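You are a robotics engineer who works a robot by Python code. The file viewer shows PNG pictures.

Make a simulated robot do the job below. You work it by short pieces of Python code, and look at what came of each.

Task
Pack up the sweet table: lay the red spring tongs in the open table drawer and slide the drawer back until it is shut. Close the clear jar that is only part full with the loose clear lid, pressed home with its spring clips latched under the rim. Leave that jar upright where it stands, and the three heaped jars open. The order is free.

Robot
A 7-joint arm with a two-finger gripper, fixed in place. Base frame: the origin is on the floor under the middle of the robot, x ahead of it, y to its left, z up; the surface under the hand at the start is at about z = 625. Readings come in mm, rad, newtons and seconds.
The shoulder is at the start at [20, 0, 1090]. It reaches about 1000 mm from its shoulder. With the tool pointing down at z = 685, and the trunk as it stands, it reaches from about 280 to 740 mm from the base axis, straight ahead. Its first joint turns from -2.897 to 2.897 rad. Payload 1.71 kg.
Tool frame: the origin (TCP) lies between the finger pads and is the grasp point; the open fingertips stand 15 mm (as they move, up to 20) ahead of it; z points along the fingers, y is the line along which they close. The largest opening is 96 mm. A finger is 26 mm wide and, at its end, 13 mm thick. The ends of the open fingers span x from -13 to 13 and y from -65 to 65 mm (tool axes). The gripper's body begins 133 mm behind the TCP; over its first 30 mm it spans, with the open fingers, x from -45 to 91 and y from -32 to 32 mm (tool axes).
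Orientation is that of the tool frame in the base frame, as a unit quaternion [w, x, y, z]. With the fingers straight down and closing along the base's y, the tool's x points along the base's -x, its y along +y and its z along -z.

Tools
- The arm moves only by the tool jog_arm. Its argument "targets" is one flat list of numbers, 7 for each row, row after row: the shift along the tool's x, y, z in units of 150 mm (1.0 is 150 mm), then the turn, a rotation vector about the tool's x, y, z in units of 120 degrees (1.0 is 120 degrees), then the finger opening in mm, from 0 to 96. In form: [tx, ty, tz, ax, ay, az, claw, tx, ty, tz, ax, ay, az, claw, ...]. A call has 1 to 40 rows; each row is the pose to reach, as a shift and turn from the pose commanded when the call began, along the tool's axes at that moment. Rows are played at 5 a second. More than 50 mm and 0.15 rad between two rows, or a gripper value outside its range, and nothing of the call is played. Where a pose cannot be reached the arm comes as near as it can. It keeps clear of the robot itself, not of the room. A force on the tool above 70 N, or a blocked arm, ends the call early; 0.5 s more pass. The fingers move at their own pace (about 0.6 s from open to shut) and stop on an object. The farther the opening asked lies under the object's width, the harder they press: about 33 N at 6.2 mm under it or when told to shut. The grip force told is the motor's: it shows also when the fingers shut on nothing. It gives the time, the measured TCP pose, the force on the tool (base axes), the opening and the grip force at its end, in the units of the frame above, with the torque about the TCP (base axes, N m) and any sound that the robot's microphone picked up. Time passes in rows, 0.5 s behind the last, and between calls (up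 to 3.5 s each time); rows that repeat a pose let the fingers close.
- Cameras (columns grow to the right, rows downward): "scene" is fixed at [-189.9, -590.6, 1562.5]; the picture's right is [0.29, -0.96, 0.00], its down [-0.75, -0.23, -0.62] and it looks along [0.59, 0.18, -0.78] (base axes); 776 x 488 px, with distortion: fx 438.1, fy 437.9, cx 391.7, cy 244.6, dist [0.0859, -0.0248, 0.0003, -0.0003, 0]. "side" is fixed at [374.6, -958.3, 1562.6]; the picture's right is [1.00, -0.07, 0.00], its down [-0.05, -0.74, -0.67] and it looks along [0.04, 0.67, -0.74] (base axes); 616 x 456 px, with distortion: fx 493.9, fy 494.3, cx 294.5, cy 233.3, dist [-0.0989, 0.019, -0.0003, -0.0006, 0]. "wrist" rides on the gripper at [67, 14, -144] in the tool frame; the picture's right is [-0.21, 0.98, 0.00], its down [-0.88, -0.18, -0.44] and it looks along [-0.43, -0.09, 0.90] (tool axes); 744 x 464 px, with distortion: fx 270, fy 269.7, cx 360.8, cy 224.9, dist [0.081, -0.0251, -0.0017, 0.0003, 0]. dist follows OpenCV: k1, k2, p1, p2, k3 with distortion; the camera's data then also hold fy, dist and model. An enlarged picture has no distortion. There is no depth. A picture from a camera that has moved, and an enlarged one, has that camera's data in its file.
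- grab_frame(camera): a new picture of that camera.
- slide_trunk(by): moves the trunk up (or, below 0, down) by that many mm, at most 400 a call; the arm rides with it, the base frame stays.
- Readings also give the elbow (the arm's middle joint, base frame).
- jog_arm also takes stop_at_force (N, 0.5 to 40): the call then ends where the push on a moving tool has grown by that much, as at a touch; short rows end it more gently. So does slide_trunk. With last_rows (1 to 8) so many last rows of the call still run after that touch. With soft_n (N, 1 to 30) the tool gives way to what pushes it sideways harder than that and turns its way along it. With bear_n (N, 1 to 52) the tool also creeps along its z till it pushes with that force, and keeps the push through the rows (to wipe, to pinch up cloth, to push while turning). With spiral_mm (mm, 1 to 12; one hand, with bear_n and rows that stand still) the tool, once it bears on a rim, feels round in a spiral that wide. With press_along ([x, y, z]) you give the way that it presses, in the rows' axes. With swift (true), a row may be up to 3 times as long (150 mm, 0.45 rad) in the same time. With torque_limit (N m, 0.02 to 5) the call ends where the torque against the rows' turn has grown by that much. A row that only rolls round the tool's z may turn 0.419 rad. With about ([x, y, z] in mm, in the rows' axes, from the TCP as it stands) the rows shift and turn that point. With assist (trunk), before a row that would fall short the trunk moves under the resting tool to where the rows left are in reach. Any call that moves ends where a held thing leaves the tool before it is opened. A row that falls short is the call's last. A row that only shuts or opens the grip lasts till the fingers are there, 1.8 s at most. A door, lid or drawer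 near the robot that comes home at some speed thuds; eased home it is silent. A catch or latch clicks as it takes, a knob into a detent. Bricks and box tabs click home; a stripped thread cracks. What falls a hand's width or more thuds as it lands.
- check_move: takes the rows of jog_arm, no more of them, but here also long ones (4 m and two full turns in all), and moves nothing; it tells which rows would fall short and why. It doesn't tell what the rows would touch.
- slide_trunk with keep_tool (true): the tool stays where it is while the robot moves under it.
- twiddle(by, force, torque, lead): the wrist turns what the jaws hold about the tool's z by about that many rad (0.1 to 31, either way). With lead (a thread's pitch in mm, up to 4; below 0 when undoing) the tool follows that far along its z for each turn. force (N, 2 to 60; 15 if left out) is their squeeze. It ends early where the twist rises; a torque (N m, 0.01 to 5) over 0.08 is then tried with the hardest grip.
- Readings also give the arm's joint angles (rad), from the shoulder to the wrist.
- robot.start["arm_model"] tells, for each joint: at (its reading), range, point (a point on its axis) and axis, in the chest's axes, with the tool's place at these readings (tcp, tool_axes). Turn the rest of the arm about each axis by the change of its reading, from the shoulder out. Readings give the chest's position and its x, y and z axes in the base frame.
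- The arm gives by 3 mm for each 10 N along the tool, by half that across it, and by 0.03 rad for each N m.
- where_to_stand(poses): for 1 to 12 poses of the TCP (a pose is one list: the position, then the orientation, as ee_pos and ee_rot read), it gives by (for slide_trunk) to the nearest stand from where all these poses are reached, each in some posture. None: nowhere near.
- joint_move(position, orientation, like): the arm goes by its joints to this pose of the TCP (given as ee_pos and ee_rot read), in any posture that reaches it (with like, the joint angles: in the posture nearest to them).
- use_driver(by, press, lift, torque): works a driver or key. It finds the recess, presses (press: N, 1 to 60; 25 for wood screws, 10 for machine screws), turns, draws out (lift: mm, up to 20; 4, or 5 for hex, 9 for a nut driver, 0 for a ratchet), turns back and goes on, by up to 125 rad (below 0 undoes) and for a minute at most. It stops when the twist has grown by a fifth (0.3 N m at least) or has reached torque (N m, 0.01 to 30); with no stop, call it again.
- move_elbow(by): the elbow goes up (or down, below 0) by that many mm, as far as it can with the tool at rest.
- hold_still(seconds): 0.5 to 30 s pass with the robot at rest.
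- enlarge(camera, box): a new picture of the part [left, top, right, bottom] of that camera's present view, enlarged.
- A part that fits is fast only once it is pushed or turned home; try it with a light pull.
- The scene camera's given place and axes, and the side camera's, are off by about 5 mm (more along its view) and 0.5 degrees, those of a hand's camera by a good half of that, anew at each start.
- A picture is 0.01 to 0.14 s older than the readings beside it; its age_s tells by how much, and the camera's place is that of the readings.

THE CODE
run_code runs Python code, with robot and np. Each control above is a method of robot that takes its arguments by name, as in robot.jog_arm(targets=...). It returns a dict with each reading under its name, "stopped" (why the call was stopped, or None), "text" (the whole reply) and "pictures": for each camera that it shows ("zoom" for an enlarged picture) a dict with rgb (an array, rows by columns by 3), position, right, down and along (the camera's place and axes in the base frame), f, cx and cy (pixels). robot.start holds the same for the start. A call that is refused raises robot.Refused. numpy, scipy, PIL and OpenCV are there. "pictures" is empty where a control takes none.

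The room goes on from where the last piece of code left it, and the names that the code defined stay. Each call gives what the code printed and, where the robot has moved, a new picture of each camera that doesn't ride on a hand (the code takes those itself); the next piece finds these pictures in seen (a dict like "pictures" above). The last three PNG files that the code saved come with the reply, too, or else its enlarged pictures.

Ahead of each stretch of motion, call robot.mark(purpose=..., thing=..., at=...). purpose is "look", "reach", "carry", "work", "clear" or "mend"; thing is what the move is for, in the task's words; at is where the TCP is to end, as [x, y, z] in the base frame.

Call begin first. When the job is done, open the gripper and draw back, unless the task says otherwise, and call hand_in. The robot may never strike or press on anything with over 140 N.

Request:
begin()

```text
The code runs in /workdir/runs/start0.
time_s: 0.0
ee_pos: [176.9, -427.1, 1146.6]
ee_rot: [0.0, 0.001, 1.0, -0.001]
force: [0.2, 0.0, -0.2]
moment: [0.02, 0.04, -0.01]
gripper_width: 95.7
grasp_force: 0.2
joint angles: [1.189, 0.194, -0.089, 1.702, 0.033, 1.241, -1.286]
elbow: [58.3, -107.2, 1476.6]
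trunk travel left (down, up): [-168.0, 217.0]
chest position: [19.0, 0.0, 1089.2]
chest axes: [[0.9999, -0.0002, -0.0165], [0.0002, 1.0, 0.0], [0.0165, 0.0, 0.9999]]
at 0 s; pictures: scene, side
```

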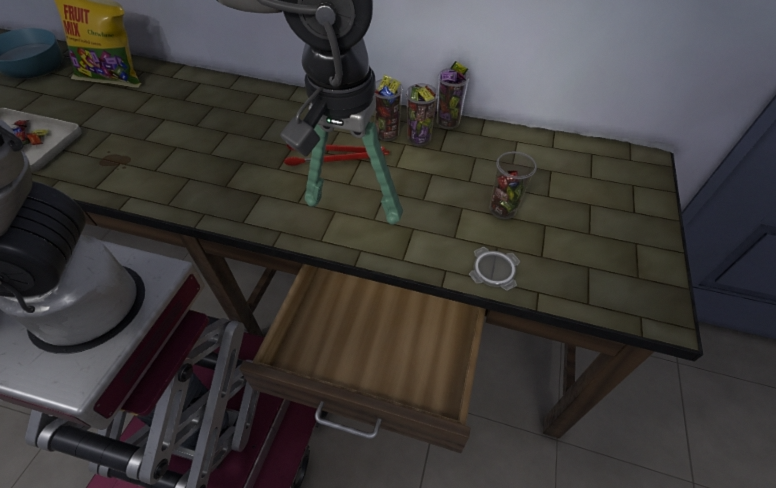

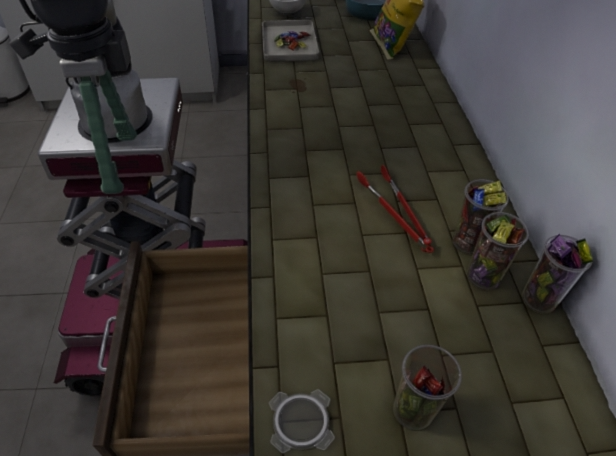

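```python
from PIL import Image
import cv2, json
print(robot.start.keys())
print(robot.start['text'])
print(robot.start['arm_model'])
for k,p in robot.start['pictures'].items():
    print(k,{a:b for a,b in p.items() if a!='rgb'})
def save(p,name,scale=1):
    im=Image.fromarray(p['rgb'] if isinstance(p,dict) else p)
    if scale!=1: im=im.resize((int(im.width*scale),int(im.height*scale)),Image.LANCZOS)
    im.save(name)
r=robot.enlarge(camera='side',box=[250,365,360,456]); z1=r['pictures']['zoom']; print(r['text'],z1['rgb'].shape,{a:b for a,b in z1.items() if a!='rgb'}); save(z1,'a.png')
r=robot.enlarge(camera='scene',box=[450,230,540,305]); z2=r['pictures']['zoom']; save(z2,'b.png')
r=robot.grab_frame(camera='wrist'); w0=r['pictures']['wrist']; save(w0,'c.png',1.5);print({a:b for a,b in w0.items() if a!='rgb'})
```

```text
dict_keys(['stopped', 'text', 'time_s', 'ee_pos', 'ee_rot', 'force', 'moment', 'gripper_width', 'grasp_force', 'joint angles', 'elbow', 'trunk travel left (down, up)', 'chest position', 'chest axes', 'pictures', 'arm_model'])
time_s: 0.0
ee_pos: [176.9, -427.1, 1146.6]
ee_rot: [0.0, 0.001, 1.0, -0.001]
force: [0.2, 0.0, -0.2]
moment: [0.02, 0.04, -0.01]
gripper_width: 95.7
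grasp_force: 0.2
joint angles: [1.189, 0.194, -0.089, 1.702, 0.033, 1.241, -1.286]
elbow: [58.3, -107.2, 1476.6]
trunk travel left (down, up): [-168.0, 217.0]
chest position: [19.0, 0.0, 1089.2]
chest axes: [[0.9999, -0.0002, -0.0165], [0.0002, 1.0, 0.0], [0.0165, 0.0, 0.9999]]
{'at': [1.18927, 0.19321, -0.08919, 1.70239, 0.03368, 1.24023, -1.28701], 'range': [[-2.86234, 2.86234], [-1.46608, 2.05949], [-2.56563, 2.56563], [0.03491, 2.56563], [-2.86234, 2.86234], [-2.00713, 2.00713], [-3.00197, 3.00197]], 'point': [[4.8, 0.0, -168.9], [2.0, 0.0, 0.5], [8.7, -21.5, 119.1], [35.3, -108.0, 388.8], [68.5, -217.7, 391.4], [131.6, -426.2, 319.4], [133.8, -426.4, 249.4]], 'axis': [[0.0165, 0.0, -0.9999], [0.9279, 0.3724, 0.0153], [0.0553, -0.1783, 0.9824], [0.9571, 0.2899, -0.0013], [0.2748, -0.9088, -0.314], [0.9596, 0.2796, 0.0306], [0.0324, -0.002, -0.9995]], 'slides': [False, False, False, False, False, False, False], 'tcp': [139.9, -426.7, 62.5], 'tool_axes': [[-0.9995, 0.0004, -0.0324], [0.0005, 1.0, -0.002], [0.0324, -0.002, -0.9995]]}
scene {'position': array([-189.9, -590.6, 1562.5]), 'right': array([ 0.2888, -0.9574,  0.    ]), 'down': array([-0.7506, -0.2264, -0.6208]), 'along': array([ 0.5943,  0.1793, -0.784 ]), 'f': 438.1, 'cx': 391.7, 'cy': 244.6, 'fy': 437.9, 'dist': array([ 0.0859, -0.0248,  0.0003, -0.0003,  0.    ]), 'model': 'radial', 'age_s': 0.123}
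wrist {'position': array([ 112.9, -412.8, 1290.1]), 'right': array([ 0.2071,  0.9783, -0.0016]), 'down': array([ 0.877 , -0.1848,  0.4435]), 'along': array([ 0.4336, -0.0933, -0.8962]), 'f': 270.0, 'cx': 360.8, 'cy': 224.9, 'fy': 269.7, 'dist': array([ 0.081 , -0.0251, -0.0017,  0.0003,  0.    ]), 'model': 'radial', 'age_s': 0.126}
side {'position': array([ 374.6, -958.3, 1562.6]), 'right': array([ 0.9978, -0.0664,  0.    ]), 'down': array([-0.0493, -0.7411, -0.6696]), 'along': array([ 0.0444,  0.6682, -0.7427]), 'f': 493.9, 'cx': 294.5, 'cy': 233.3, 'fy': 494.3, 'dist': array([-0.0989,  0.019 , -0.0003, -0.0006,  0.    ]), 'model': 'radial', 'age_s': 0.117}
4.79 times; it has an f, cx and cy of its own (456, 616, 3) {'position': array([ 374.6, -958.3, 1562.6]), 'right': array([ 0.9978, -0.0664,  0.    ]), 'down': array([-0.0493, -0.7411, -0.6696]), 'along': array([ 0.0444,  0.6682, -0.7427]), 'f': 2367.4, 'cx': 255.8, 'cy': -635.3, 'age_s': 0.117}
{'position': array([ 112.9, -412.8, 1290.1]), 'right': array([ 0.2071,  0.9783, -0.0016]), 'down': array([ 0.877 , -0.1848,  0.4435]), 'along': array([ 0.4336, -0.0933, -0.8962]), 'f': 270.0, 'cx': 360.8, 'cy': 224.9, 'fy': 269.7, 'dist': array([ 0.081 , -0.0251, -0.0017,  0.0003,  0.    ]), 'model': 'radial', 'age_s': 0.126}
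at 0 s; pictures: a.png, b.png, c.png
```

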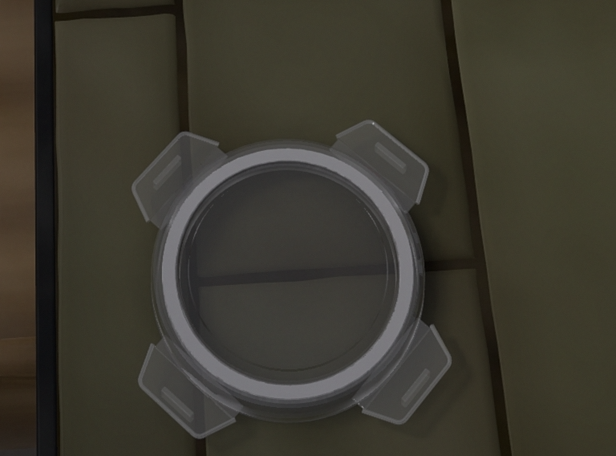

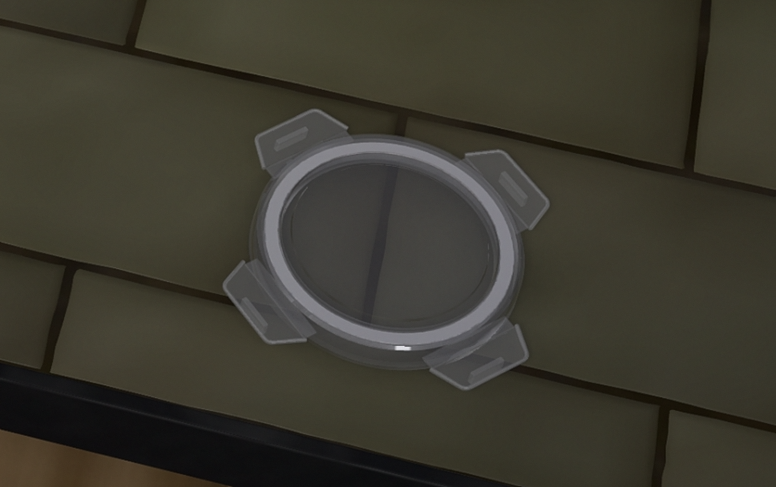

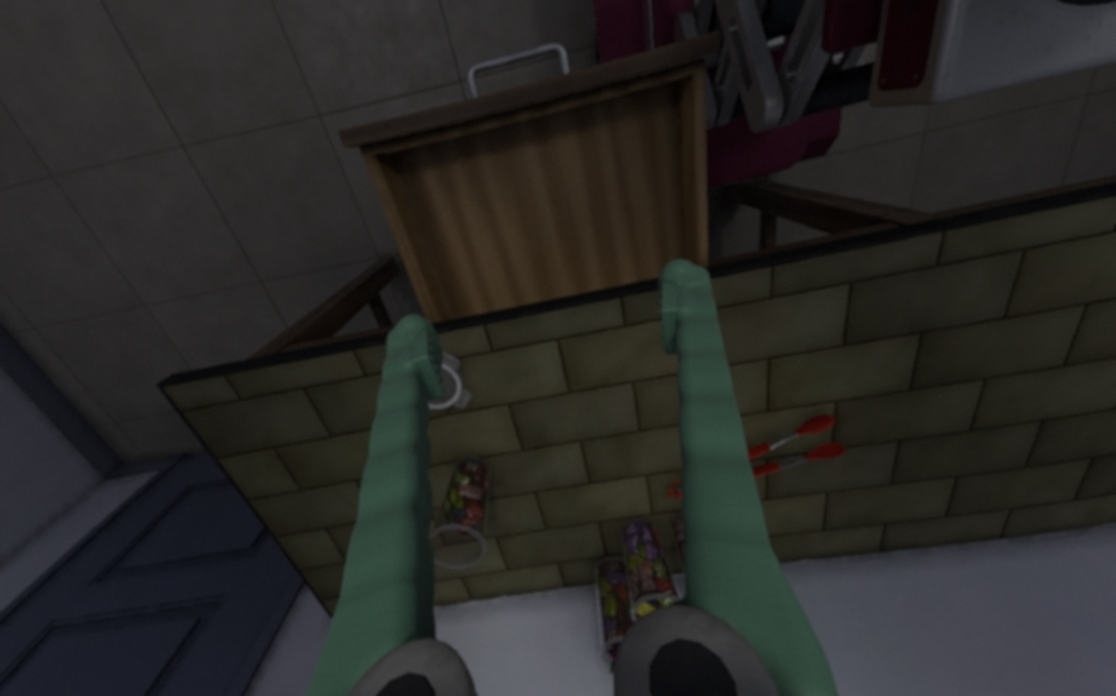

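```python
def zoom(cam,box,name=None,gain=1.0):
    z=robot.enlarge(camera=cam,box=box)['pictures']['zoom']
    if name: save(np.clip(z['rgb'].astype(float)*gain,0,255).astype(np.uint8),name)
    return z
zj1=zoom('side',[375,340,485,435],'a.png',1.7)
zj2=zoom('scene',[460,145,570,225],'b.png',1.7)
zt1=zoom('side',[335,155,455,260],'c.png',1.7)
```

```text
at 0 s; pictures: a.png, b.png, c.png
```

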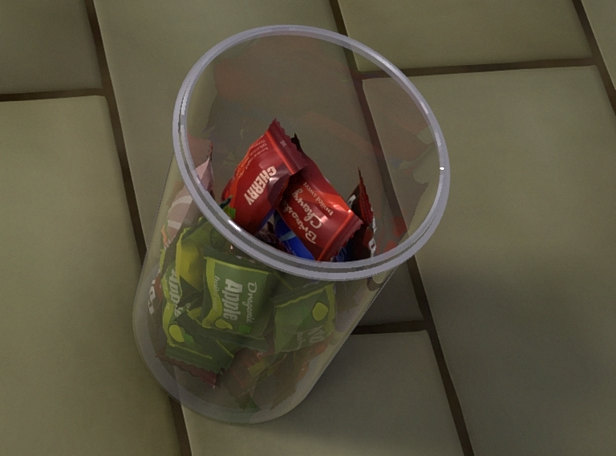

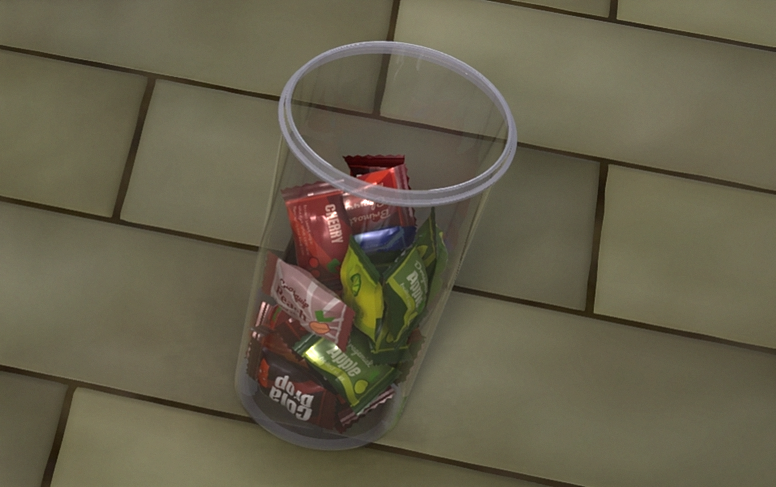

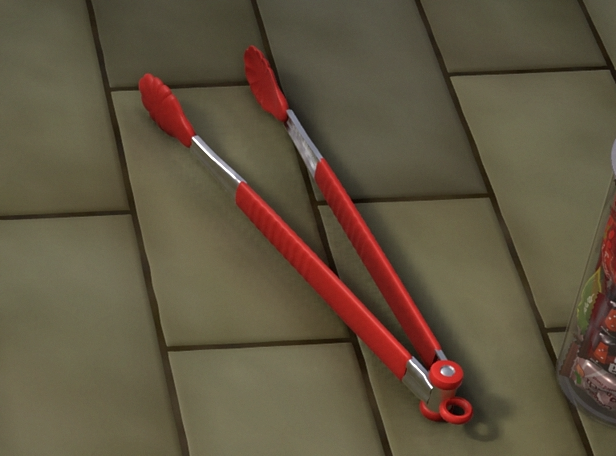

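```python
zt2=zoom('scene',[275,120,400,195],'a.png',1.7)
zd1=zoom('side',[60,230,290,456],'b.png',1.8)
zd2=zoom('scene',[220,250,530,460],'c.png',1.8)
def ray(p,u,v):
    if 'dist' in p:
        K=np.array([[p['f'],0,p['cx']],[0,p.get('fy',p['f']),p['cy']],[0,0,1]])
        x,y=cv2.undistortPoints(np.array([[[u,v]]],float),K,np.array(p['dist'],float)).ravel()
    else: x,y=(u-p['cx'])/p['f'],(v-p['cy'])/p['f']
    d=np.array(p['right'])*x+np.array(p['down'])*y+np.array(p['along'])
    return np.array(p['position'],float),d/np.linalg.norm(d)
def onz(p,u,v,z):
    o,d=ray(p,u,v); return o+d*(z-o[2])/d[2]
def tri(*obs):
    A=np.zeros((3,3));b=np.zeros(3);R=[]
    for p,u,v in obs:
        o,d=ray(p,u,v);M=np.eye(3)-np.outer(d,d);A+=M;b+=M@o;R.append((o,M))
    X=np.linalg.solve(A,b)
    return X,[float(np.linalg.norm(M@(X-o)).round(1)) for o,M in R]
def proj(p,X):
    X=np.atleast_2d(np.array(X,float))-p['position']
    c=np.stack([X@p['right'],X@p['down'],X@p['along']],1)
    x=c[:,0]/c[:,2];y=c[:,1]/c[:,2]
    if 'dist' in p:
        k1,k2,p1,p2,k3=p['dist'];r2=x*x+y*y;s=1+k1*r2+k2*r2*r2+k3*r2**3
        x,y=x*s+2*p1*x*y+p2*(r2+2*x*x),y*s+p1*(r2+2*y*y)+2*p2*x*y
    return np.stack([p['f']*x+p['cx'],p.get('fy',p['f'])*y+p['cy']],1)
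np.set_printoptions(precision=2,suppress=True,linewidth=150)
```

```text
at 0 s; pictures: a.png, b.png, c.png
```

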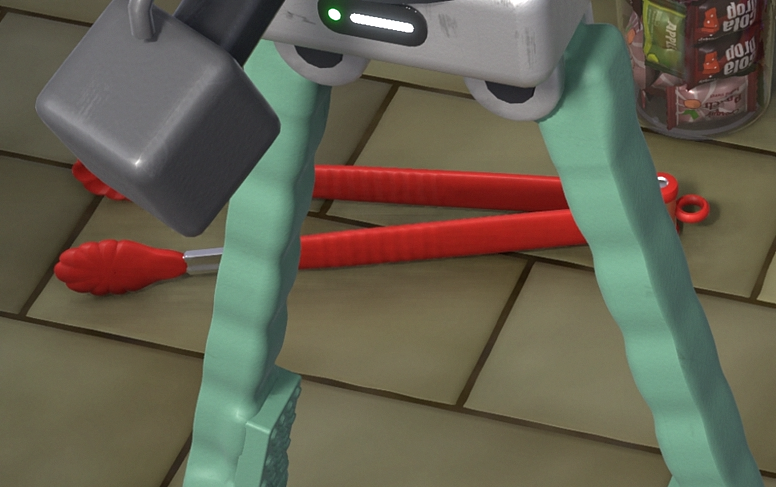

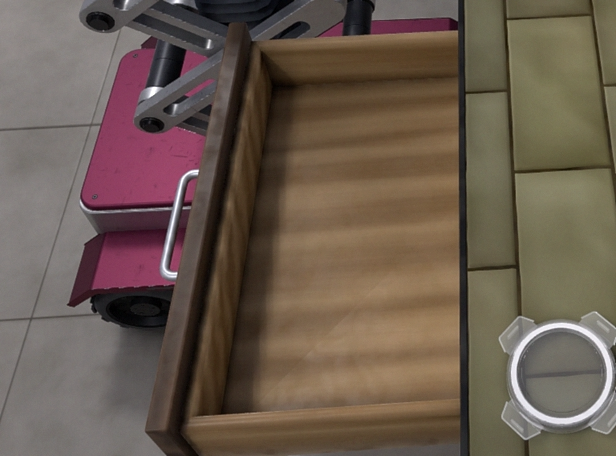

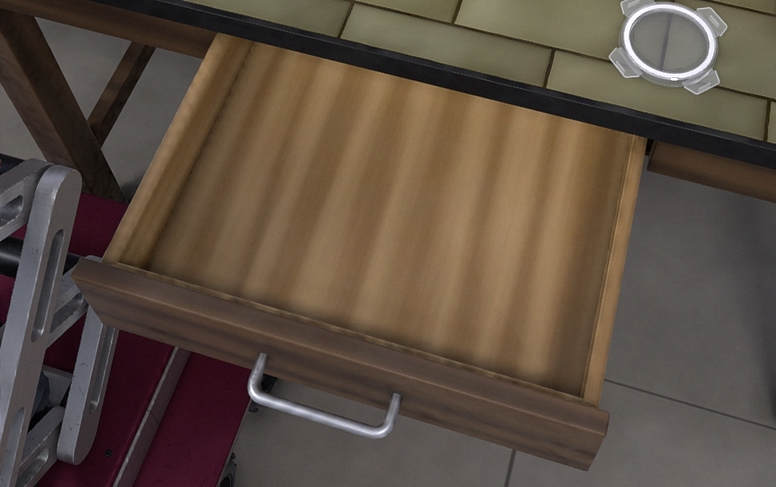

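```python
print('tong ring',tri((zt1,456,410),(zt2,693,209)))
print('tong pivot',tri((zt1,447,370),(zt2,661,181)))
print('tong tip near',tri((zt1,145,78),(zt2,56,268)))
print('tong near neck',tri((zt1,193,137),(zt2,186,252)))
print('tile',tri((zt1,167,348),(zt2,461,406)))
print('tile',tri((zt1,357,341),(zt2,532,259)))
print('tile',tri((zt1,110,90),(zt2,22,317)))
print('tile under lid', tri((z1,476,264),(z2,403,116)))
print('tile near lid', tri((z1,181,10),(z2,73,264)))
print('drawer front top corner far-out',tri((zd1,229,25),(zd2,73,270)))
print('drawer front top corner far-in',tri((zd1,246,23),(zd2,82,258)))
print('drawer front top corner near-out',tri((zd1,146,431),(zd2,606,432)))
print('drawer front top corner near-in',tri((zd1,179,431),(zd2,609,413)))
print('handle far',tri((zd1,186,177),(zd2,254,393)))
print('handle near',tri((zd1,165,273),(zd2,383,432)))
print('drawer floor far front corner',tri((zd1,273,86),(zd2,148,268)))
print('drawer wall far top inner',tri((zd1,260,47),(zd2,118,262)))
print('drawer wall near top inner',tri((zd1,194,415),(zd2,585,399)))
print('lid tab',tri((z1,186,131),(z2,224,286)),tri((z1,133,187),(z2,268,343)))
print('lid tab',tri((z1,372,121),(z2,256,139)),tri((z1,428,169),(z2,316,110)))
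print('lid tab',tri((z1,451,361),(z2,502,150)),tri((z1,401,423),(z2,549,204)))
print('lid tab',tri((z1,197,437),(z2,528,357)),tri((z1,139,381),(z2,466,389)))
```

```text
tong ring (array([ 704.95, -309.1 ,  776.18]), [5.3, 5.3])
tong pivot (array([ 700.65, -296.15,  791.66]), [5.5, 5.5])
tong tip near (array([589.99, -57.99, 776.69]), [3.9, 3.9])
tong near neck (array([ 608.05, -112.32,  782.34]), [5.5, 5.5])
tile (array([ 573.86, -247.97,  762.13]), [4.7, 4.7])
tile (array([ 673.68, -244.47,  757.38]), [5.5, 5.5])
tile (array([573.35, -46.62, 759.52]), [4.5, 4.5])
tile under lid (array([ 472.88, -647.39,  762.31]), [5.9, 5.9])
tile near lid (array([ 376.62, -548.52,  762.89]), [5.1, 5.1])
drawer front top corner far-out (array([  58.52, -212.11,  736.48]), [6.1, 6.1])
drawer front top corner far-in (array([  74.24, -207.97,  729.72]), [3.0, 3.0])
drawer front top corner near-out (array([  60.66, -661.63,  735.27]), [5.8, 5.8])
drawer front top corner near-in (array([  81.45, -660.32,  719.88]), [3.2, 3.2])
handle far (array([  24.57, -379.74,  679.83]), [4.2, 4.2])
handle near (array([  25.64, -492.04,  682.06]), [4.3, 4.3])
drawer floor far front corner (array([  99.42, -246.39,  666.74]), [9.0, 9.0])
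drawer wall far top inner (array([  87.67, -228.46,  708.03]), [1.8, 1.8])
drawer wall near top inner (array([  88.98, -642.31,  709.26]), [5.0, 5.0])
lid tab (array([ 376.21, -599.16,  772.04]), [4.8, 4.8]) (array([ 357.4 , -617.65,  772.34]), [5.3, 5.3])
lid tab (array([ 441.62, -598.7 ,  770.39]), [5.2, 5.2]) (array([ 459.44, -617.03,  771.09]), [5.8, 5.8])
lid tab (array([ 459.59, -682.03,  772.18]), [6.1, 6.1]) (array([ 441.18, -700.34,  772.04]), [6.0, 6.0])
lid tab (array([ 375.6 , -700.81,  773.42]), [5.9, 5.9]) (array([ 357.48, -682.64,  773.53]), [5.5, 5.5])
at 0 s; pictures: none, as the robot has not moved
```

```python
print('jar rim c',tri((zj1,311,152),(zj2,398,123)))
S0=robot.start['pictures']
g1=zoom('side',[50,50,170,205],'a.png',1.7)
g2=zoom('scene',[280,95,420,235],'b.png',1.7)
g3=zoom('wrist',[230,140,530,330],'c.png',2)
```

```text
jar rim c (array([ 598.76, -643.77,  903.62]), [5.9, 5.9])
at 0 s; pictures: a.png, b.png, c.png
```

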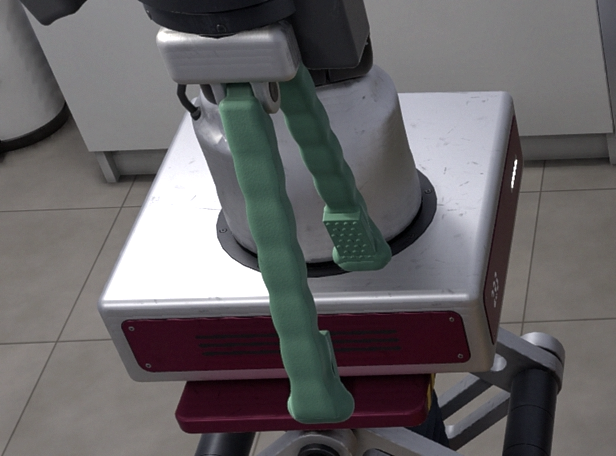

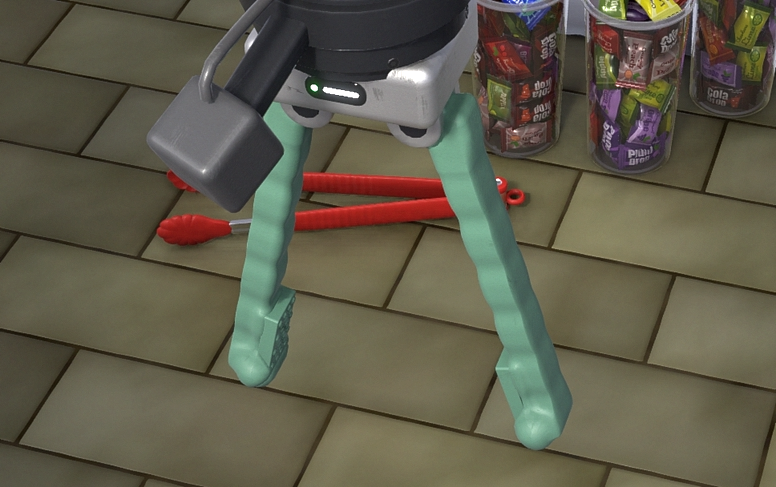

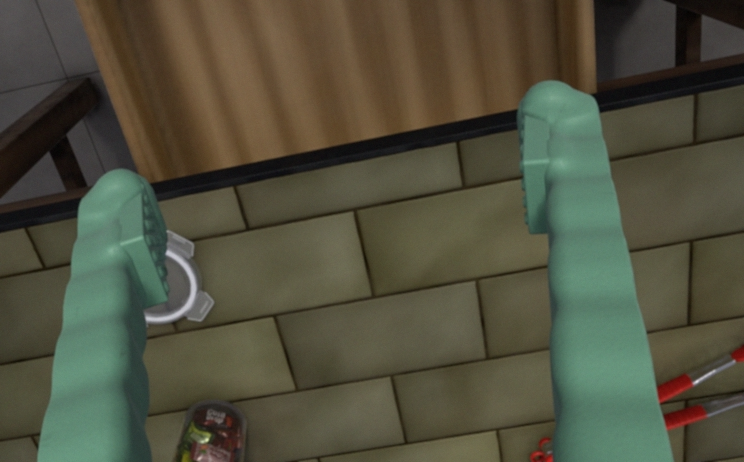

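```python
from scipy.spatial.transform import Rotation as Rot, Slerp
from scipy.optimize import least_squares
def q2R(q): return Rot.from_quat([q[1],q[2],q[3],q[0]]).as_matrix()
def R2q(R):
    x,y,z,w=Rot.from_matrix(R).as_quat(); return [float(w),float(x),float(y),float(z)]
def Rz(a): return Rot.from_euler('z',a,degrees=True).as_matrix()
def Ry(a): return Rot.from_euler('y',a,degrees=True).as_matrix()
def Rx(a): return Rot.from_euler('x',a,degrees=True).as_matrix()
RD=np.diag([-1.,1,-1])
def ori(az,tilt,roll=0):
    # fingers lean toward azimuth az by tilt from straight down; roll about tool z
    return Rz(az)@Ry(-tilt)@RD@Rz(roll)
print(ori(0,30))
AM=robot.start['arm_model']
def fk(q,chest=None,allp=False):
    R=np.eye(3);t=np.zeros(3);P=[]
    for i in range(7):
        a=np.array(AM['axis'][i]);a=a/np.linalg.norm(a);p=np.array(AM['point'][i])
        P.append(R@p+t)
        Ri=Rot.from_rotvec(a*(q[i]-AM['at'][i])).as_matrix()
        t=t+R@(p-Ri@p);R=R@Ri
    C=np.array(robot.start['chest axes']).T; c=np.array(robot.start['chest position'] if chest is None else chest)
    pos=C@(R@np.array(AM['tcp'])+t)+c; Ro=C@R@np.array(AM['tool_axes']).T
    if allp: return pos,Ro,np.array([C@p+c for p in P])
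    return pos,Ro
print(fk(robot.start['joint angles'],allp=True))
def wts(poses):
    r=robot.where_to_stand(poses=[list(map(float,p))+R2q(R) for p,R in poses]); return r
r=wts([([599,-644,905],ori(-48,0))]);print(r)
for t in (10,20,25,30,35,40,50,60,90):
    print(t,'jar',wts([([599,-644,905],ori(-48,t))])['text'],'| lid',wts([([408,-650,772],ori(-59,t))])['text'])
```

```text
[[-0.87  0.    0.5 ]
 [ 0.    1.    0.  ]
 [-0.5   0.   -0.87]]
(array([ 159.87, -426.69, 1149.16]), array([[-1.  ,  0.  ,  0.01],
       [ 0.  ,  1.  , -0.  ],
       [-0.01, -0.  , -1.  ]]), array([[  21.01,   -0.  ,  920.24],
       [  21.01,   -0.  , 1089.67],
       [  29.7 ,  -21.59, 1208.13],
       [  60.84, -108.28, 1477.29],
       [  94.11, -217.97, 1479.29],
       [ 156.06, -426.43, 1406.17],
       [ 157.04, -426.56, 1336.14]]))
{'stopped': None, 'text': 'by: None', 'by': None, 'pictures': {}}
10 jar by: None | lid by: None
20 jar by: None | lid by: 0.0
25 jar by: None | lid by: 0.0
30 jar by: None | lid by: -100.0
35 jar by: None | lid by: -100.0
40 jar by: 0.0 | lid by: -100.0
50 jar by: 0.0 | lid by: 0.0
60 jar by: 0.0 | lid by: 0.0
90 jar by: -100.0 | lid by: 0.0
at 0 s; pictures: scene, side
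```

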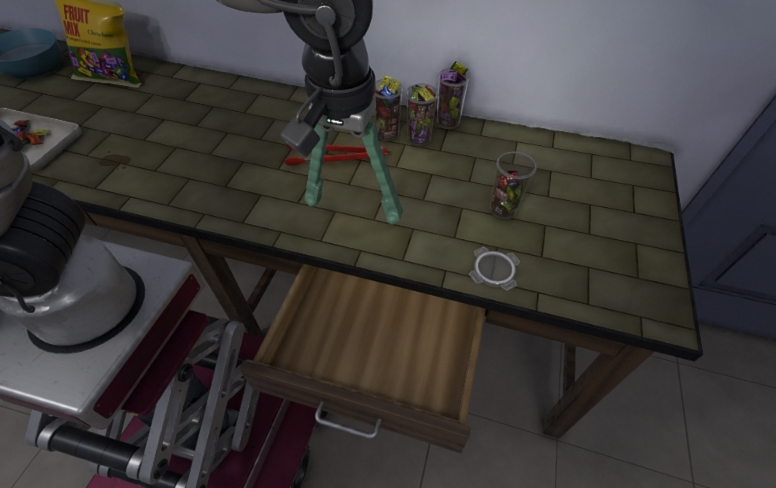

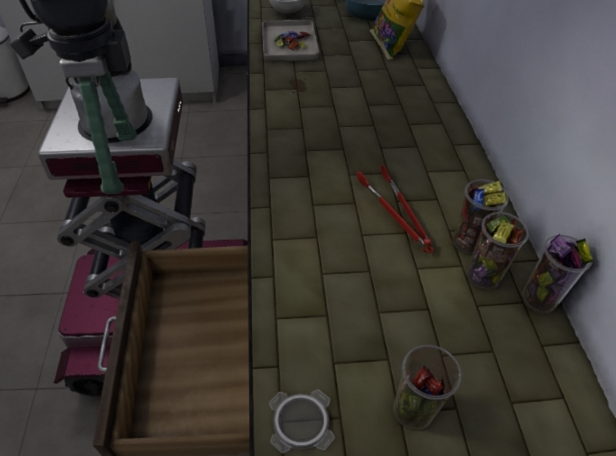

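```python
print('fing -y',tri((g1,321,406),(g2,548,418)),'fing +y',tri((g1,362,257),(g2,258,362)))
SZ={'scene':(776,488),'side':(616,456),'wrist':(744,464)}
def mosaic(cam,n=3,ov=12):
    W,H=SZ[cam];out=[]
    for i in range(n):
        for j in range(n):
            b=[max(0,i*W/n-ov),max(0,j*H/n-ov),min(W,(i+1)*W/n+ov),min(H,(j+1)*H/n+ov)]
            out.append(robot.enlarge(camera=cam,box=[int(v) for v in b])['pictures']['zoom'])
    return out
X0,X1,Y0,Y1=300,900,-1000,300
def ortho(ps,z,res=1.0,lim=None):
    x0,x1,y0,y1=lim or (X0,X1,Y0,Y1)
    xs=np.arange(x0,x1,res);ys=np.arange(y1,y0,-res)
    G=np.stack(list(np.meshgrid(xs,ys))+[np.full((len(ys),len(xs)),z)],-1)
    out=np.zeros(G.shape,np.float32);best=np.zeros(G.shape[:2])
    for p in ps:
        uv=proj(p,G.reshape(-1,3)).reshape(G.shape[0],G.shape[1],2).astype(np.float32)
        H,W=p['rgb'].shape[:2]
        m=np.minimum(np.minimum(uv[...,0],W-1-uv[...,0]),np.minimum(uv[...,1],H-1-uv[...,1]))
        m[((G-p['position'])@p['along'])<=0]=-1
        im=cv2.remap(p['rgb'],uv[...,0],uv[...,1],cv2.INTER_LINEAR)
        s=m>best;out[s]=im[s];best[s]=m[s]
    return out
M0={c:mosaic(c) for c in SZ}
O0={c:ortho(M0[c],760) for c in SZ}
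save(np.clip(np.hstack([O0[c] for c in SZ])*2,0,255).astype(np.uint8),'a.png')
```

```text
fing -y (array([ 174.73, -486.83, 1142.95]), [1.1, 1.1]) fing +y (array([ 173.22, -372.17, 1139.21]), [1.4, 1.4])
at 0 s; pictures: a.png
```

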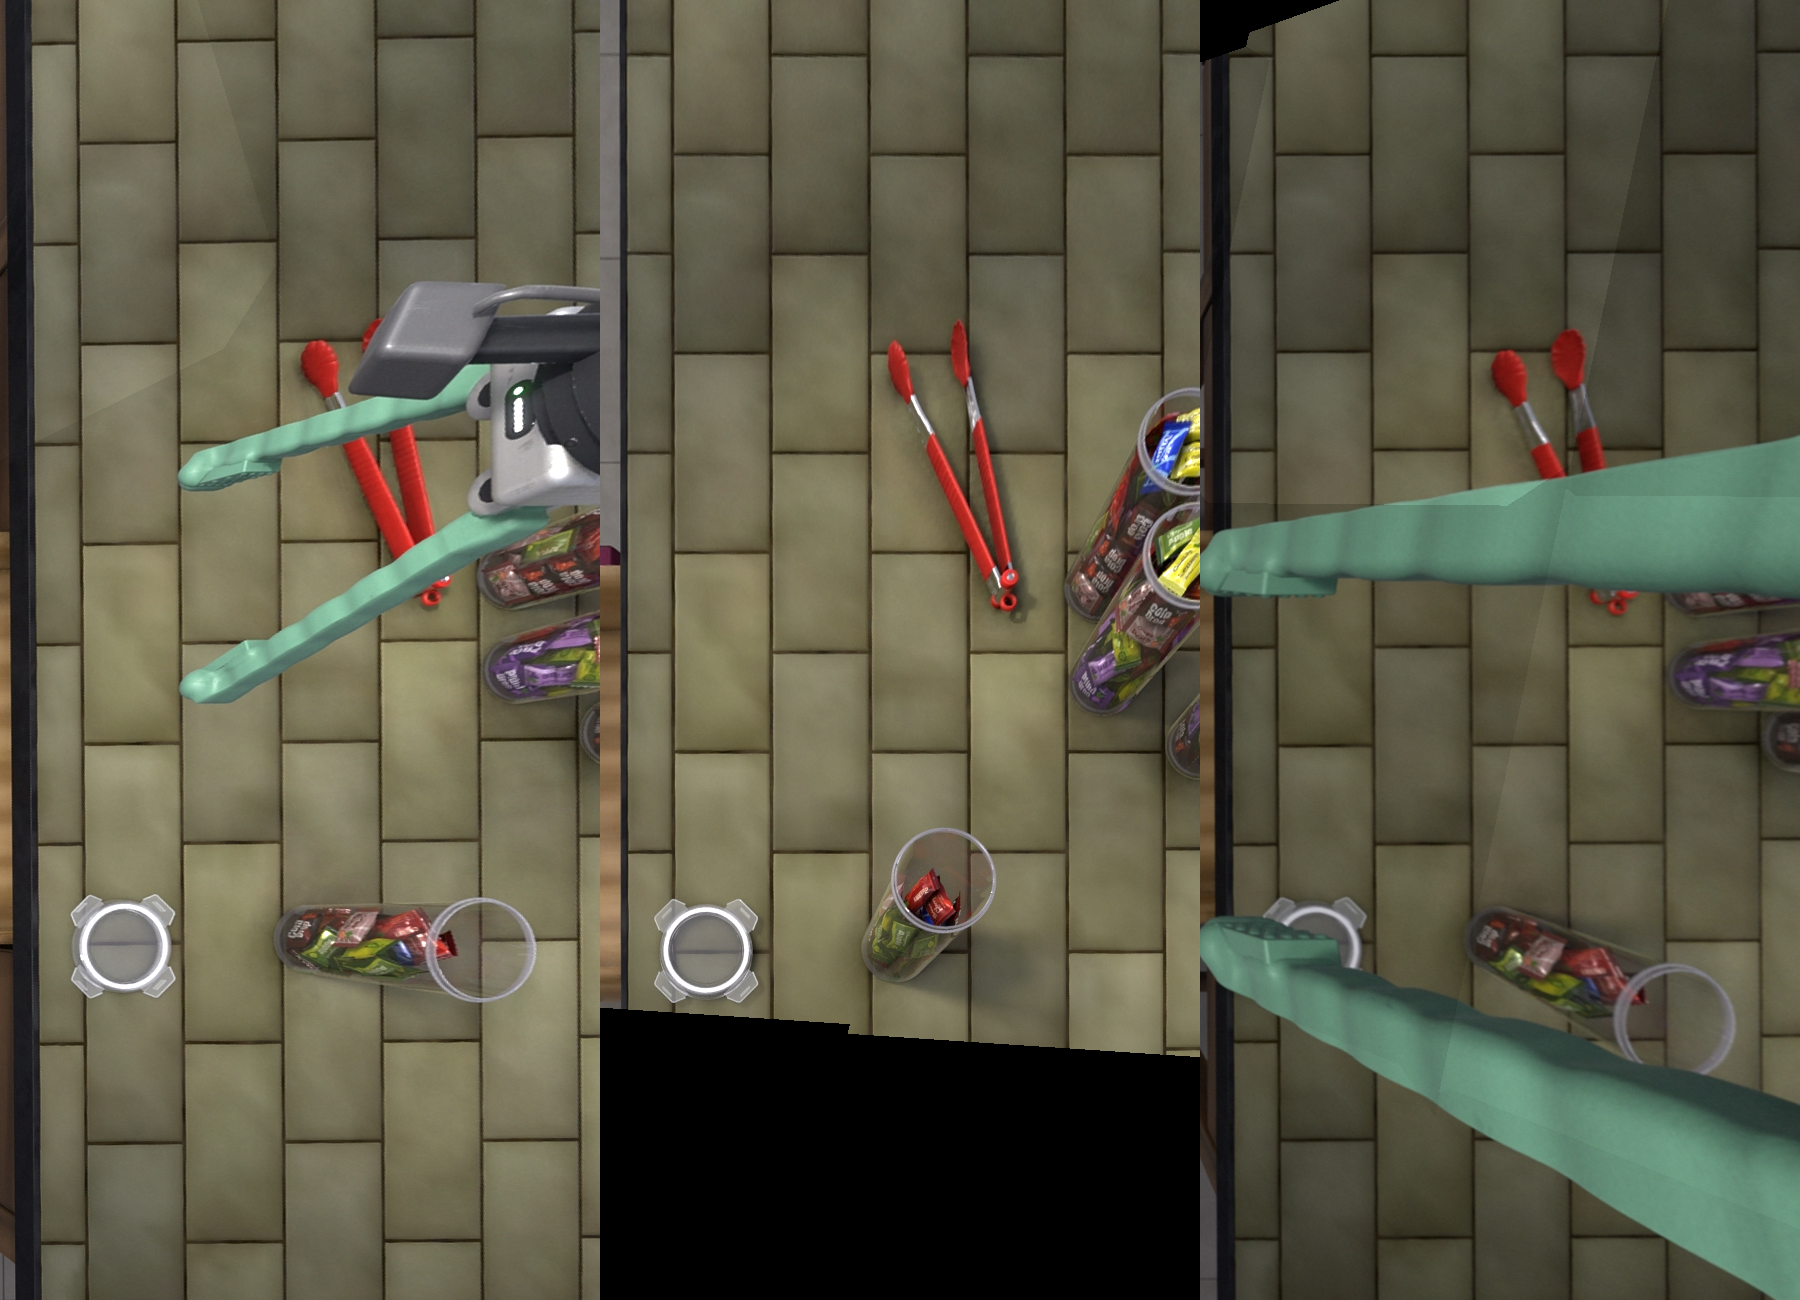

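```python
def prep(O):
    g=np.log(O[...,1]+8.0).astype(np.float32)
    return cv2.GaussianBlur(g,(0,0),1.0)-cv2.GaussianBlur(g,(0,0),6)
def tilemask(O):
    o=cv2.GaussianBlur(O,(0,0),3)+1e-3
    rg=o[...,0]/o[...,1];bg=o[...,2]/o[...,1]
    return (rg>0.9)&(rg<1.25)&(bg<0.9)&(o[...,1]>8)
REF=O0['side'].copy()
# junction list in reference ortho px
J=[(int(round(73+98.6*k)),int(round(55+99.7*j))) for k in range(5) for j in range(10)]
PR=prep(REF);MR=tilemask(REF);h=22
J=[(u,v) for u,v in J if MR[v-h:v+h+1,u-h:u+h+1].mean()>0.97]
def match(ps,z=760,s=18,O=None,thr=0.75):
    if O is None: O=ortho(ps,z)
    P=prep(O);M=tilemask(O);out={}
    for i,(u,v) in enumerate(J):
        if v-h-s<0: continue
        c=cv2.matchTemplate(P[v-h-s:v+h+s+1,u-h-s:u+h+s+1],PR[v-h:v+h+1,u-h:u+h+1],cv2.TM_CCOEFF_NORMED)
        b,a=np.unravel_index(c.argmax(),c.shape)
        if c.max()<thr or min(a,b)==0 or max(a,b)==2*s: continue
        da=0.5*(c[b,a-1]-c[b,a+1])/(c[b,a-1]-2*c[b,a]+c[b,a+1]);db=0.5*(c[b-1,a]-c[b+1,a])/(c[b-1,a]-2*c[b,a]+c[b+1,a])
        uu,vv=u+a-s,v+b-s
        if M[vv-h:vv+h+1,uu-h:uu+h+1].mean()<0.97: continue
        X=np.array([X0+uu+da,Y1-(vv+db),z]);p=ps[0]
        d=X-p['position'];Rc=camR(p);cc=Rc.T@d
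        out[i]=cc[:2]/cc[2]
    return out
def camR(p): return np.stack([p['right'],p['down'],p['along']],1)
VIEWS=[]
def addview(cam,ps,**k):
    m=match(ps,**k);VIEWS.append(dict(cam=cam,pos=np.array(ps[0]['position']),R=camR(ps[0]),m=m));print(cam,len(m))
for c in SZ: addview(c,M0[c],O=O0[c])
CI={'scene':0,'side':1,'wrist':2}
EXTRA=[]  # (cam, pos,R, normalized uv, known world point, sigma mm)
def BA(zprior=(760,30),verbose=True):
    global CAL,ZT,PTS,VC
    nv=len(VIEWS)
    x0=np.concatenate([np.zeros(18),[760],np.array([[X0+u,Y1-v] for u,v in J]).ravel(),np.zeros(6*nv)])
    def res(x,split=False):
        cal=x[:18].reshape(3,6);z=x[18];P=np.c_[x[19:19+2*len(J)].reshape(-1,2),np.full(len(J),z)];vc=x[19+2*len(J):].reshape(nv,6)
        out=[]
        for k,V in enumerate(VIEWS):
            c=cal[CI[V['cam']]]+vc[k]
            R=V['R']@Rot.from_rotvec(c[3:]/1000).as_matrix();o=V['pos']+V['R']@c[:3]
            ids=list(V['m']);cc=(P[ids]-o)@R
            e=(cc[:,:2]/cc[:,2:]-np.array([V['m'][i] for i in ids]))*cc[:,2:]
            out.append(e.ravel()/0.3)
        for cam,pos,Rc,uv,X,sg in EXTRA:
            c=cal[CI[cam]];R=Rc@Rot.from_rotvec(c[3:]/1000).as_matrix();o=pos+Rc@c[:3];cc=(X-o)@R
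            out.append((cc[:2]/cc[2]-uv)*cc[2]/sg)
        if split: return out
        out.append((cal/np.array([[4,4,7,7,7,7],[4,4,7,7,7,7],[2,2,3,4,4,4]])).ravel())
        out.append(np.concatenate([vc[k]/(np.array([.5,.5,.5,1.5,1.5,1.5]) if V['cam']=='wrist' else 0.01) for k,V in enumerate(VIEWS)]))
        out.append([(z-zprior[0])/zprior[1]]);out.append((x[19:19+2*len(J)]-x0[19:19+2*len(J)])/200)
        return np.concatenate(out)
    s=least_squares(res,x0);x=s.x
    CAL=x[:18].reshape(3,6);ZT=x[18];PTS=x[19:19+2*len(J)].reshape(-1,2);VC=x[19+2*len(J):].reshape(nv,6)
    cov=np.linalg.inv(s.jac.T@s.jac)
    if verbose: print(CAL,'\nZT',ZT,'+-',cov[18,18]**.5,'xy sd',np.sqrt(np.diag(cov)[19:21]),'rms',[round(float(np.sqrt(np.mean(e**2))*0.3),2) for e in res(x,True)]);print(VC)
BA()
def cor(p,cam,extra=None):
    c=CAL[CI[cam]]+(0 if extra is None else extra);R0=camR(p);R=R0@Rot.from_rotvec(c[3:]/1000).as_matrix()
    q=dict(p);q['position']=np.array(p['position'])+R0@c[:3];q['right'],q['down'],q['along']=R.T;return q
print(PTS[:12])
```

```text
scene 31
side 40
wrist 35
[[-2.12 -2.09  1.83 -8.1   4.33  3.97]
 [ 4.76  2.15  9.02  2.99 -0.16 -3.04]
 [-0.99 -0.91 -2.8  -1.38 -0.62  0.76]] 
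ZT 756.2970323069972 +- 4.70578087435638 xy sd [3.63 6.14] rms [0.09, 0.08, 0.07]
[[-0.   -0.    0.   -0.    0.    0.  ]
 [ 0.    0.    0.    0.   -0.   -0.  ]
 [-0.06 -0.06 -0.08 -0.19 -0.09  0.11]]
[[ 376.89  249.73]
 [ 377.09  149.95]
 [ 377.31   50.21]
 [ 377.51  -49.71]
 [ 377.79 -149.8 ]
 [ 378.1  -249.6 ]
 [ 378.31 -348.62]
 [ 378.66 -448.49]
 [ 378.83 -548.32]
 [ 475.74  250.52]
 [ 475.95  150.16]
 [ 476.16   51.05]]
at 0 s; pictures: none, as the robot has not moved
```

```python
def T2(a,ua,b,ub): return tri((cor(a,'side'),*ua),(cor(b,'scene'),*ub))
def meas():
    print('tong ring',T2(zt1,(456,410),zt2,(693,209)))
    print('tong pivot',T2(zt1,(447,370),zt2,(661,181)))
    print('tong tip near',T2(zt1,(145,78),zt2,(56,268)))
    print('tong near neck',T2(zt1,(193,137),zt2,(186,252)))
    c=cor(zt1,'side')
    print('far tip',onz(c,251,50,ZT+16),'near grip start',onz(c,243,183,ZT+26),'far grip start',onz(c,323,160,ZT+26))
    print('front far-out',T2(zd1,(229,25),zd2,(73,270)),'near-out',T2(zd1,(146,431),zd2,(606,432)))
    print('front far-in',T2(zd1,(246,23),zd2,(82,258)))
    print('handle',T2(zd1,(186,177),zd2,(254,393)),T2(zd1,(165,273),zd2,(383,432)))
    print('wall far top inner',T2(zd1,(260,47),zd2,(118,262)),'near',T2(zd1,(194,415),zd2,(585,399)))
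    c=cor(zd1,'side')
    for z in (625,640,660): print('floor corner',onz(c,273,86,z),onz(c,458,77,z))
meas()
```

```text
tong ring (array([ 705.55, -310.15,  772.01]), [0.6, 0.6])
tong pivot (array([ 701.28, -297.27,  787.51]), [0.3, 0.3])
tong tip near (array([591.56, -59.02, 772.22]), [1.1, 1.1])
tong near neck (array([ 609.61, -113.21,  777.74]), [0.4, 0.4])
far tip [656.12 -37.21 772.3 ] near grip start [ 628.45 -155.91  782.3 ] far grip start [ 674.31 -140.96  782.3 ]
front far-out (array([  60.99, -206.5 ,  725.41]), [2.7, 2.7]) near-out (array([  62.36, -659.2 ,  722.89]), [0.2, 0.2])
front far-in (array([  76.77, -202.64,  719.  ]), [0.5, 0.5])
handle (array([  26.26, -374.72,  667.05]), [0.2, 0.2]) (array([  27.14, -487.93,  668.99]), [0.6, 0.6])
wall far top inner (array([  90.18, -223.35,  697.23]), [2.0, 2.0]) near (array([  90.86, -639.8 ,  696.98]), [0.7, 0.7])
floor corner [  90.91 -222.86  625.  ] [ 316.27 -223.05  625.  ]
floor corner [  95.57 -234.66  640.  ] [ 317.29 -234.85  640.  ]
floor corner [ 101.79 -250.4   660.  ] [ 318.65 -250.58  660.  ]
at 0 s; pictures: none, as the robot has not moved
```

```python
from scipy.interpolate import CubicSpline, PchipInterpolator
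ST=dict(p=np.array(robot.start['ee_pos'],float),R=q2R(robot.start['ee_rot']),w=96.,last=robot.start)
def plan(wps,step=40,astep=0.12,ease=True,blend=40,minrows=2):
    # wps: list of (pos,R,width); polyline with rounded corners, eased in time
    P=[ST['p']]+[np.array(w[0],float) for w in wps];Rs=[ST['R']]+[w[1] for w in wps];W=[ST['w']]+[w[2] for w in wps]
    d=[max(np.linalg.norm(P[i+1]-P[i])/step,Rot.from_matrix(Rs[i].T@Rs[i+1]).magnitude()/astep,1e-3) for i in range(len(wps))]
    s=np.r_[0,np.cumsum(d)];L=s[-1];P=np.array(P);sl=Slerp(s,Rot.from_matrix(np.array(Rs)))
    def pos(t):
        lin=lambda t:np.array([np.interp(t,s,P[:,k]) for k in range(3)])
        for i in range(1,len(s)-1):
            b=min(blend/step,d[i-1]/2,d[i]/2)
            if abs(t-s[i])<b:
                u=(t-s[i]+b)/(2*b);return (1-u)**2*lin(s[i]-b)+2*u*(1-u)*P[i]+u*u*lin(s[i]+b)
        return lin(t)
    n=max(minrows,int(np.ceil(L)))
    while True:
        v=np.minimum(1,np.minimum(np.arange(1,n+1),np.arange(n,0,-1))/3) if ease else np.ones(n)
        if L*v.max()/v.sum()<=1.0001: break
        n+=1
    T=np.minimum(np.cumsum(v)/v.sum()*L,L)
    return [(pos(t),sl(t).as_matrix(),float(np.interp(t,s,W))) for t in T]
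def rows(path):
    out=[]
    for p,R,w in path:
        out+=list(ST['R'].T@(p-ST['p'])/150)+list(Rot.from_matrix(ST['R'].T@R).as_rotvec()/np.radians(120))+[w]
    return [float(v) for v in out]
def chk(path): print(len(path),'rows:',robot.check_move(targets=rows(path))['text'])
def run(path,**k):
    r=robot.jog_arm(targets=rows(path),**k);p,R,w=path[-1]
    ST.update(p=np.array(p,float),R=R,w=w,last=r)
    print(r['text']);mp=np.array(r['ee_pos']);mR=q2R(r['ee_rot'])
    print('err',mp-p,'mrad',Rot.from_matrix(mR@R.T).as_rotvec()*1000)
    if r['stopped']: ST.update(p=mp,R=mR);print('STOPPED',r['stopped'])
    return r
RT=ori(-72.7,0)
path=plan([([666,-183,880],RT,76)])
c=robot.check_move(targets=rows(path+[(np.array([666,-183,779.]),RT,76)]));print(c)
```

```text
{'stopped': None, 'text': 'every row is in reach', 'every row is in reach': '', 'pictures': {}}
at 0 s; pictures: scene, side
```

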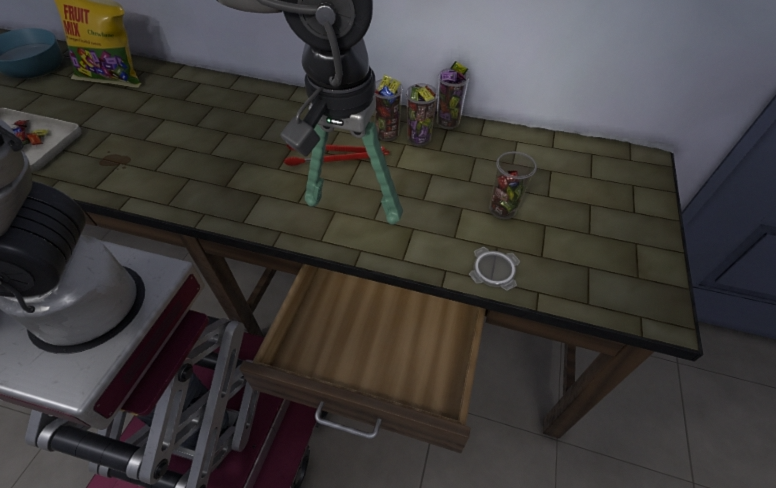

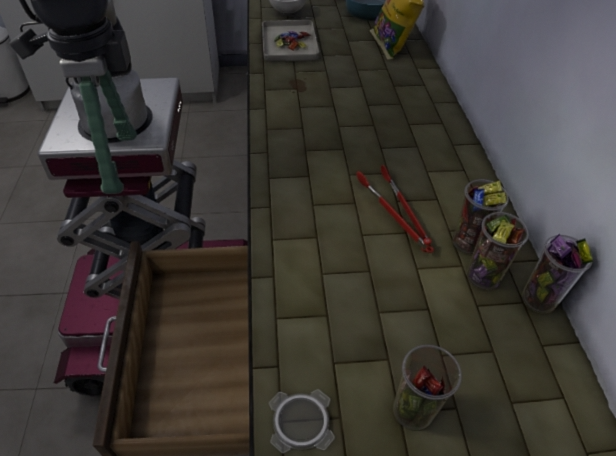

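```python
robot.mark(purpose='reach',thing='red spring tongs',at=[666,-183,779])
r=run(plan([([666,-183,860],RT,76)]))
M1=mosaic('wrist');addview('wrist',M1,z=ZT);BA();meas()
w=robot.grab_frame(camera='wrist')['pictures']['wrist'];save(w,'a.png',1.5)
```

```text
time_s: 4.8
ee_pos: [665.1, -182.4, 860.6]
ee_rot: [-0.001, 0.591, 0.807, 0.0]
force: [0.0, 0.5, -0.7]
moment: [-0.03, -0.01, 0.0]
gripper_width: 76.7
grasp_force: 0.1
joint angles: [0.197, 0.969, -0.166, 1.208, 0.176, 0.965, 0.873]
elbow: [366.8, -76.8, 1286.9]
joints allow a turn about the tool's z of: [2.443, -4.538]
trunk travel left (down, up): [-168.0, 217.0]
chest position: [19.3, 0.1, 1089.2]
chest axes: [[0.9999, -0.0002, -0.0166], [0.0002, 1.0, 0.0], [0.0166, 0.0, 0.9999]]
err [-0.9  0.6  0.6] mrad [1.19 1.61 4.65]
wrist 15
[[-1.32 -2.33  1.7  -8.16  5.29  5.3 ]
 [ 5.19  3.57  7.61  3.07  0.92 -1.77]
 [-1.89 -0.07 -2.14 -0.26 -0.72  2.13]] 
ZT 755.6594002007017 +- 2.3189988287260968 xy sd [2.11 2.15] rms [0.09, 0.08, 0.07, 0.06]
[[-0.   -0.    0.   -0.    0.    0.  ]
 [ 0.    0.    0.    0.    0.   -0.  ]
 [-0.03  0.07 -0.16 -1.23 -0.61  0.22]
 [-0.09 -0.08  0.1   1.2   0.51  0.08]]
tong ring (array([ 707.2 , -312.02,  771.39]), [0.6, 0.6])
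tong pivot (array([ 702.95, -299.12,  786.9 ]), [0.3, 0.3])
tong tip near (array([593.52, -60.43, 771.6 ]), [1.1, 1.1])
tong near neck (array([ 611.5 , -114.71,  777.12]), [0.4, 0.4])
far tip [658.19 -38.7  771.66] near grip start [ 630.29 -157.47  781.66] far grip start [ 676.23 -142.58  781.66]
front far-out (array([  62.16, -207.17,  724.74]), [2.7, 2.7]) near-out (array([  62.79, -660.36,  722.22]), [0.2, 0.2])
front far-in (array([  77.97, -203.33,  718.32]), [0.5, 0.5])
handle (array([  27.12, -375.51,  666.32]), [0.2, 0.2]) (array([  27.81, -488.85,  668.26]), [0.6, 0.6])
wall far top inner (array([  91.35, -224.09,  696.52]), [2.0, 2.0]) near (array([  91.34, -640.99,  696.28]), [0.7, 0.7])
floor corner [  92.33 -224.19  625.  ] [ 317.72 -224.77  625.  ]
floor corner [  96.97 -236.01  640.  ] [ 318.73 -236.57  640.  ]
floor corner [ 103.16 -251.76  660.  ] [ 320.06 -252.31  660.  ]
at 5 s; pictures: scene, side, a.png
```

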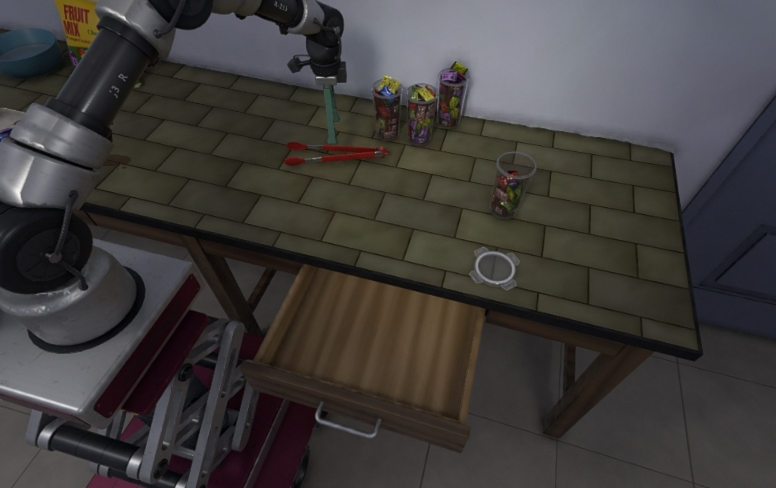

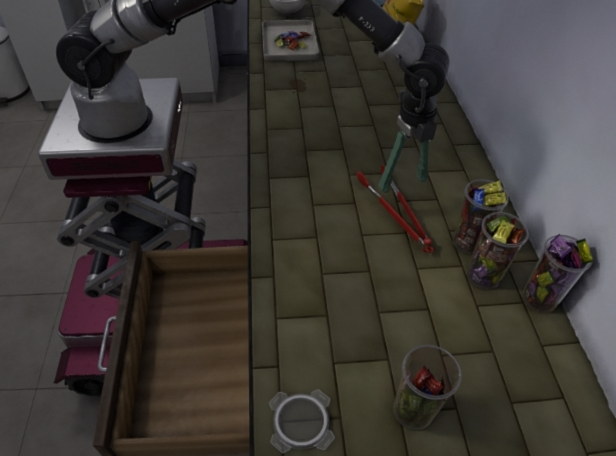

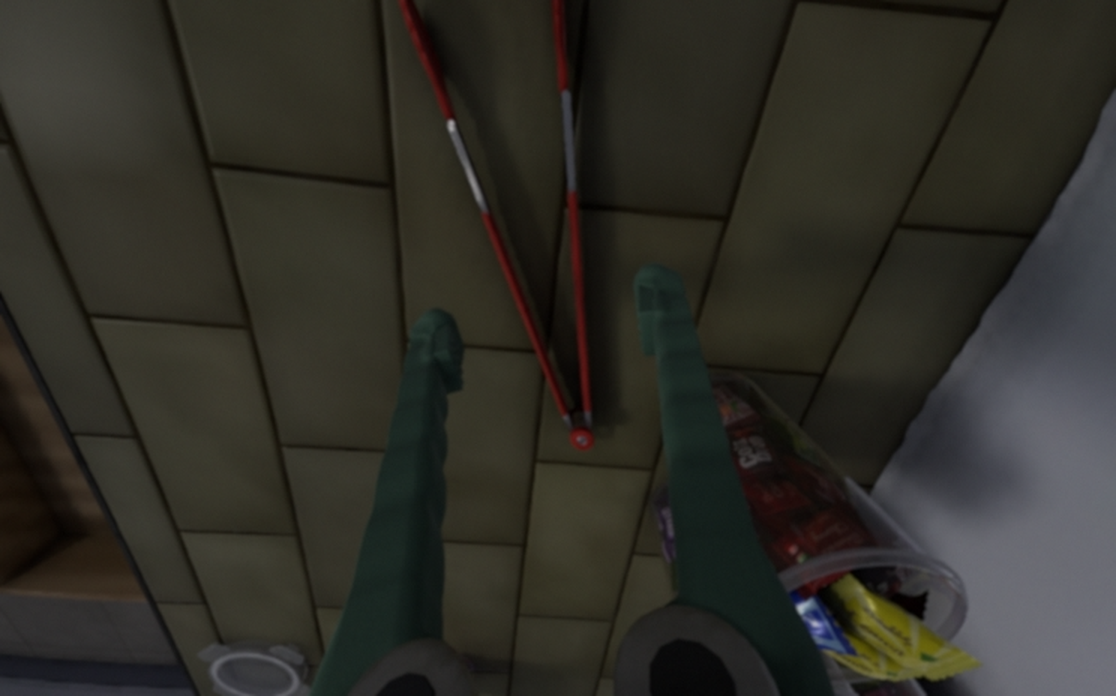

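```python
f1=zoom('side',[365,105,455,200],'b.png',1.8)
robot.mark(purpose='reach',thing='red spring tongs',at=[667.5,-184.5,779])
G=np.array([667.8,-184.6,779.])
path=plan([(G,RT,72)],step=30)+[(G,RT,w) for w in (50,30,12,0)]
r=run(path)
f2=zoom('side',[345,130,465,260],'a.png',1.8)
f3=zoom('scene',[275,95,400,185],'c.png',1.8)
```

```text
time_s: 7.9
ee_pos: [668.8, -181.3, 780.6]
ee_rot: [-0.001, 0.592, 0.806, -0.001]
force: [-0.1, -0.7, 0.3]
mean force: [-0.21, -0.14, 0.14]
moment: [-0.03, 0.07, 0.0]
gripper_width: 12.0
grasp_force: 30.4
joint angles: [0.201, 1.101, -0.157, 1.183, 0.19, 0.855, 0.874]
elbow: [388.3, -82.7, 1237.0]
joints allow a turn about the tool's z of: [2.443, -4.538]
trunk travel left (down, up): [-168.0, 217.0]
chest position: [19.4, 0.0, 1089.2]
chest axes: [[0.9999, -0.0001, -0.0167], [0.0001, 1.0, 0.0001], [0.0167, -0.0001, 0.9999]]
err [1.  3.3 1.6] mrad [-0.43  2.8   1.85]
at 8 s; pictures: scene, side, b.png, a.png, c.png
```

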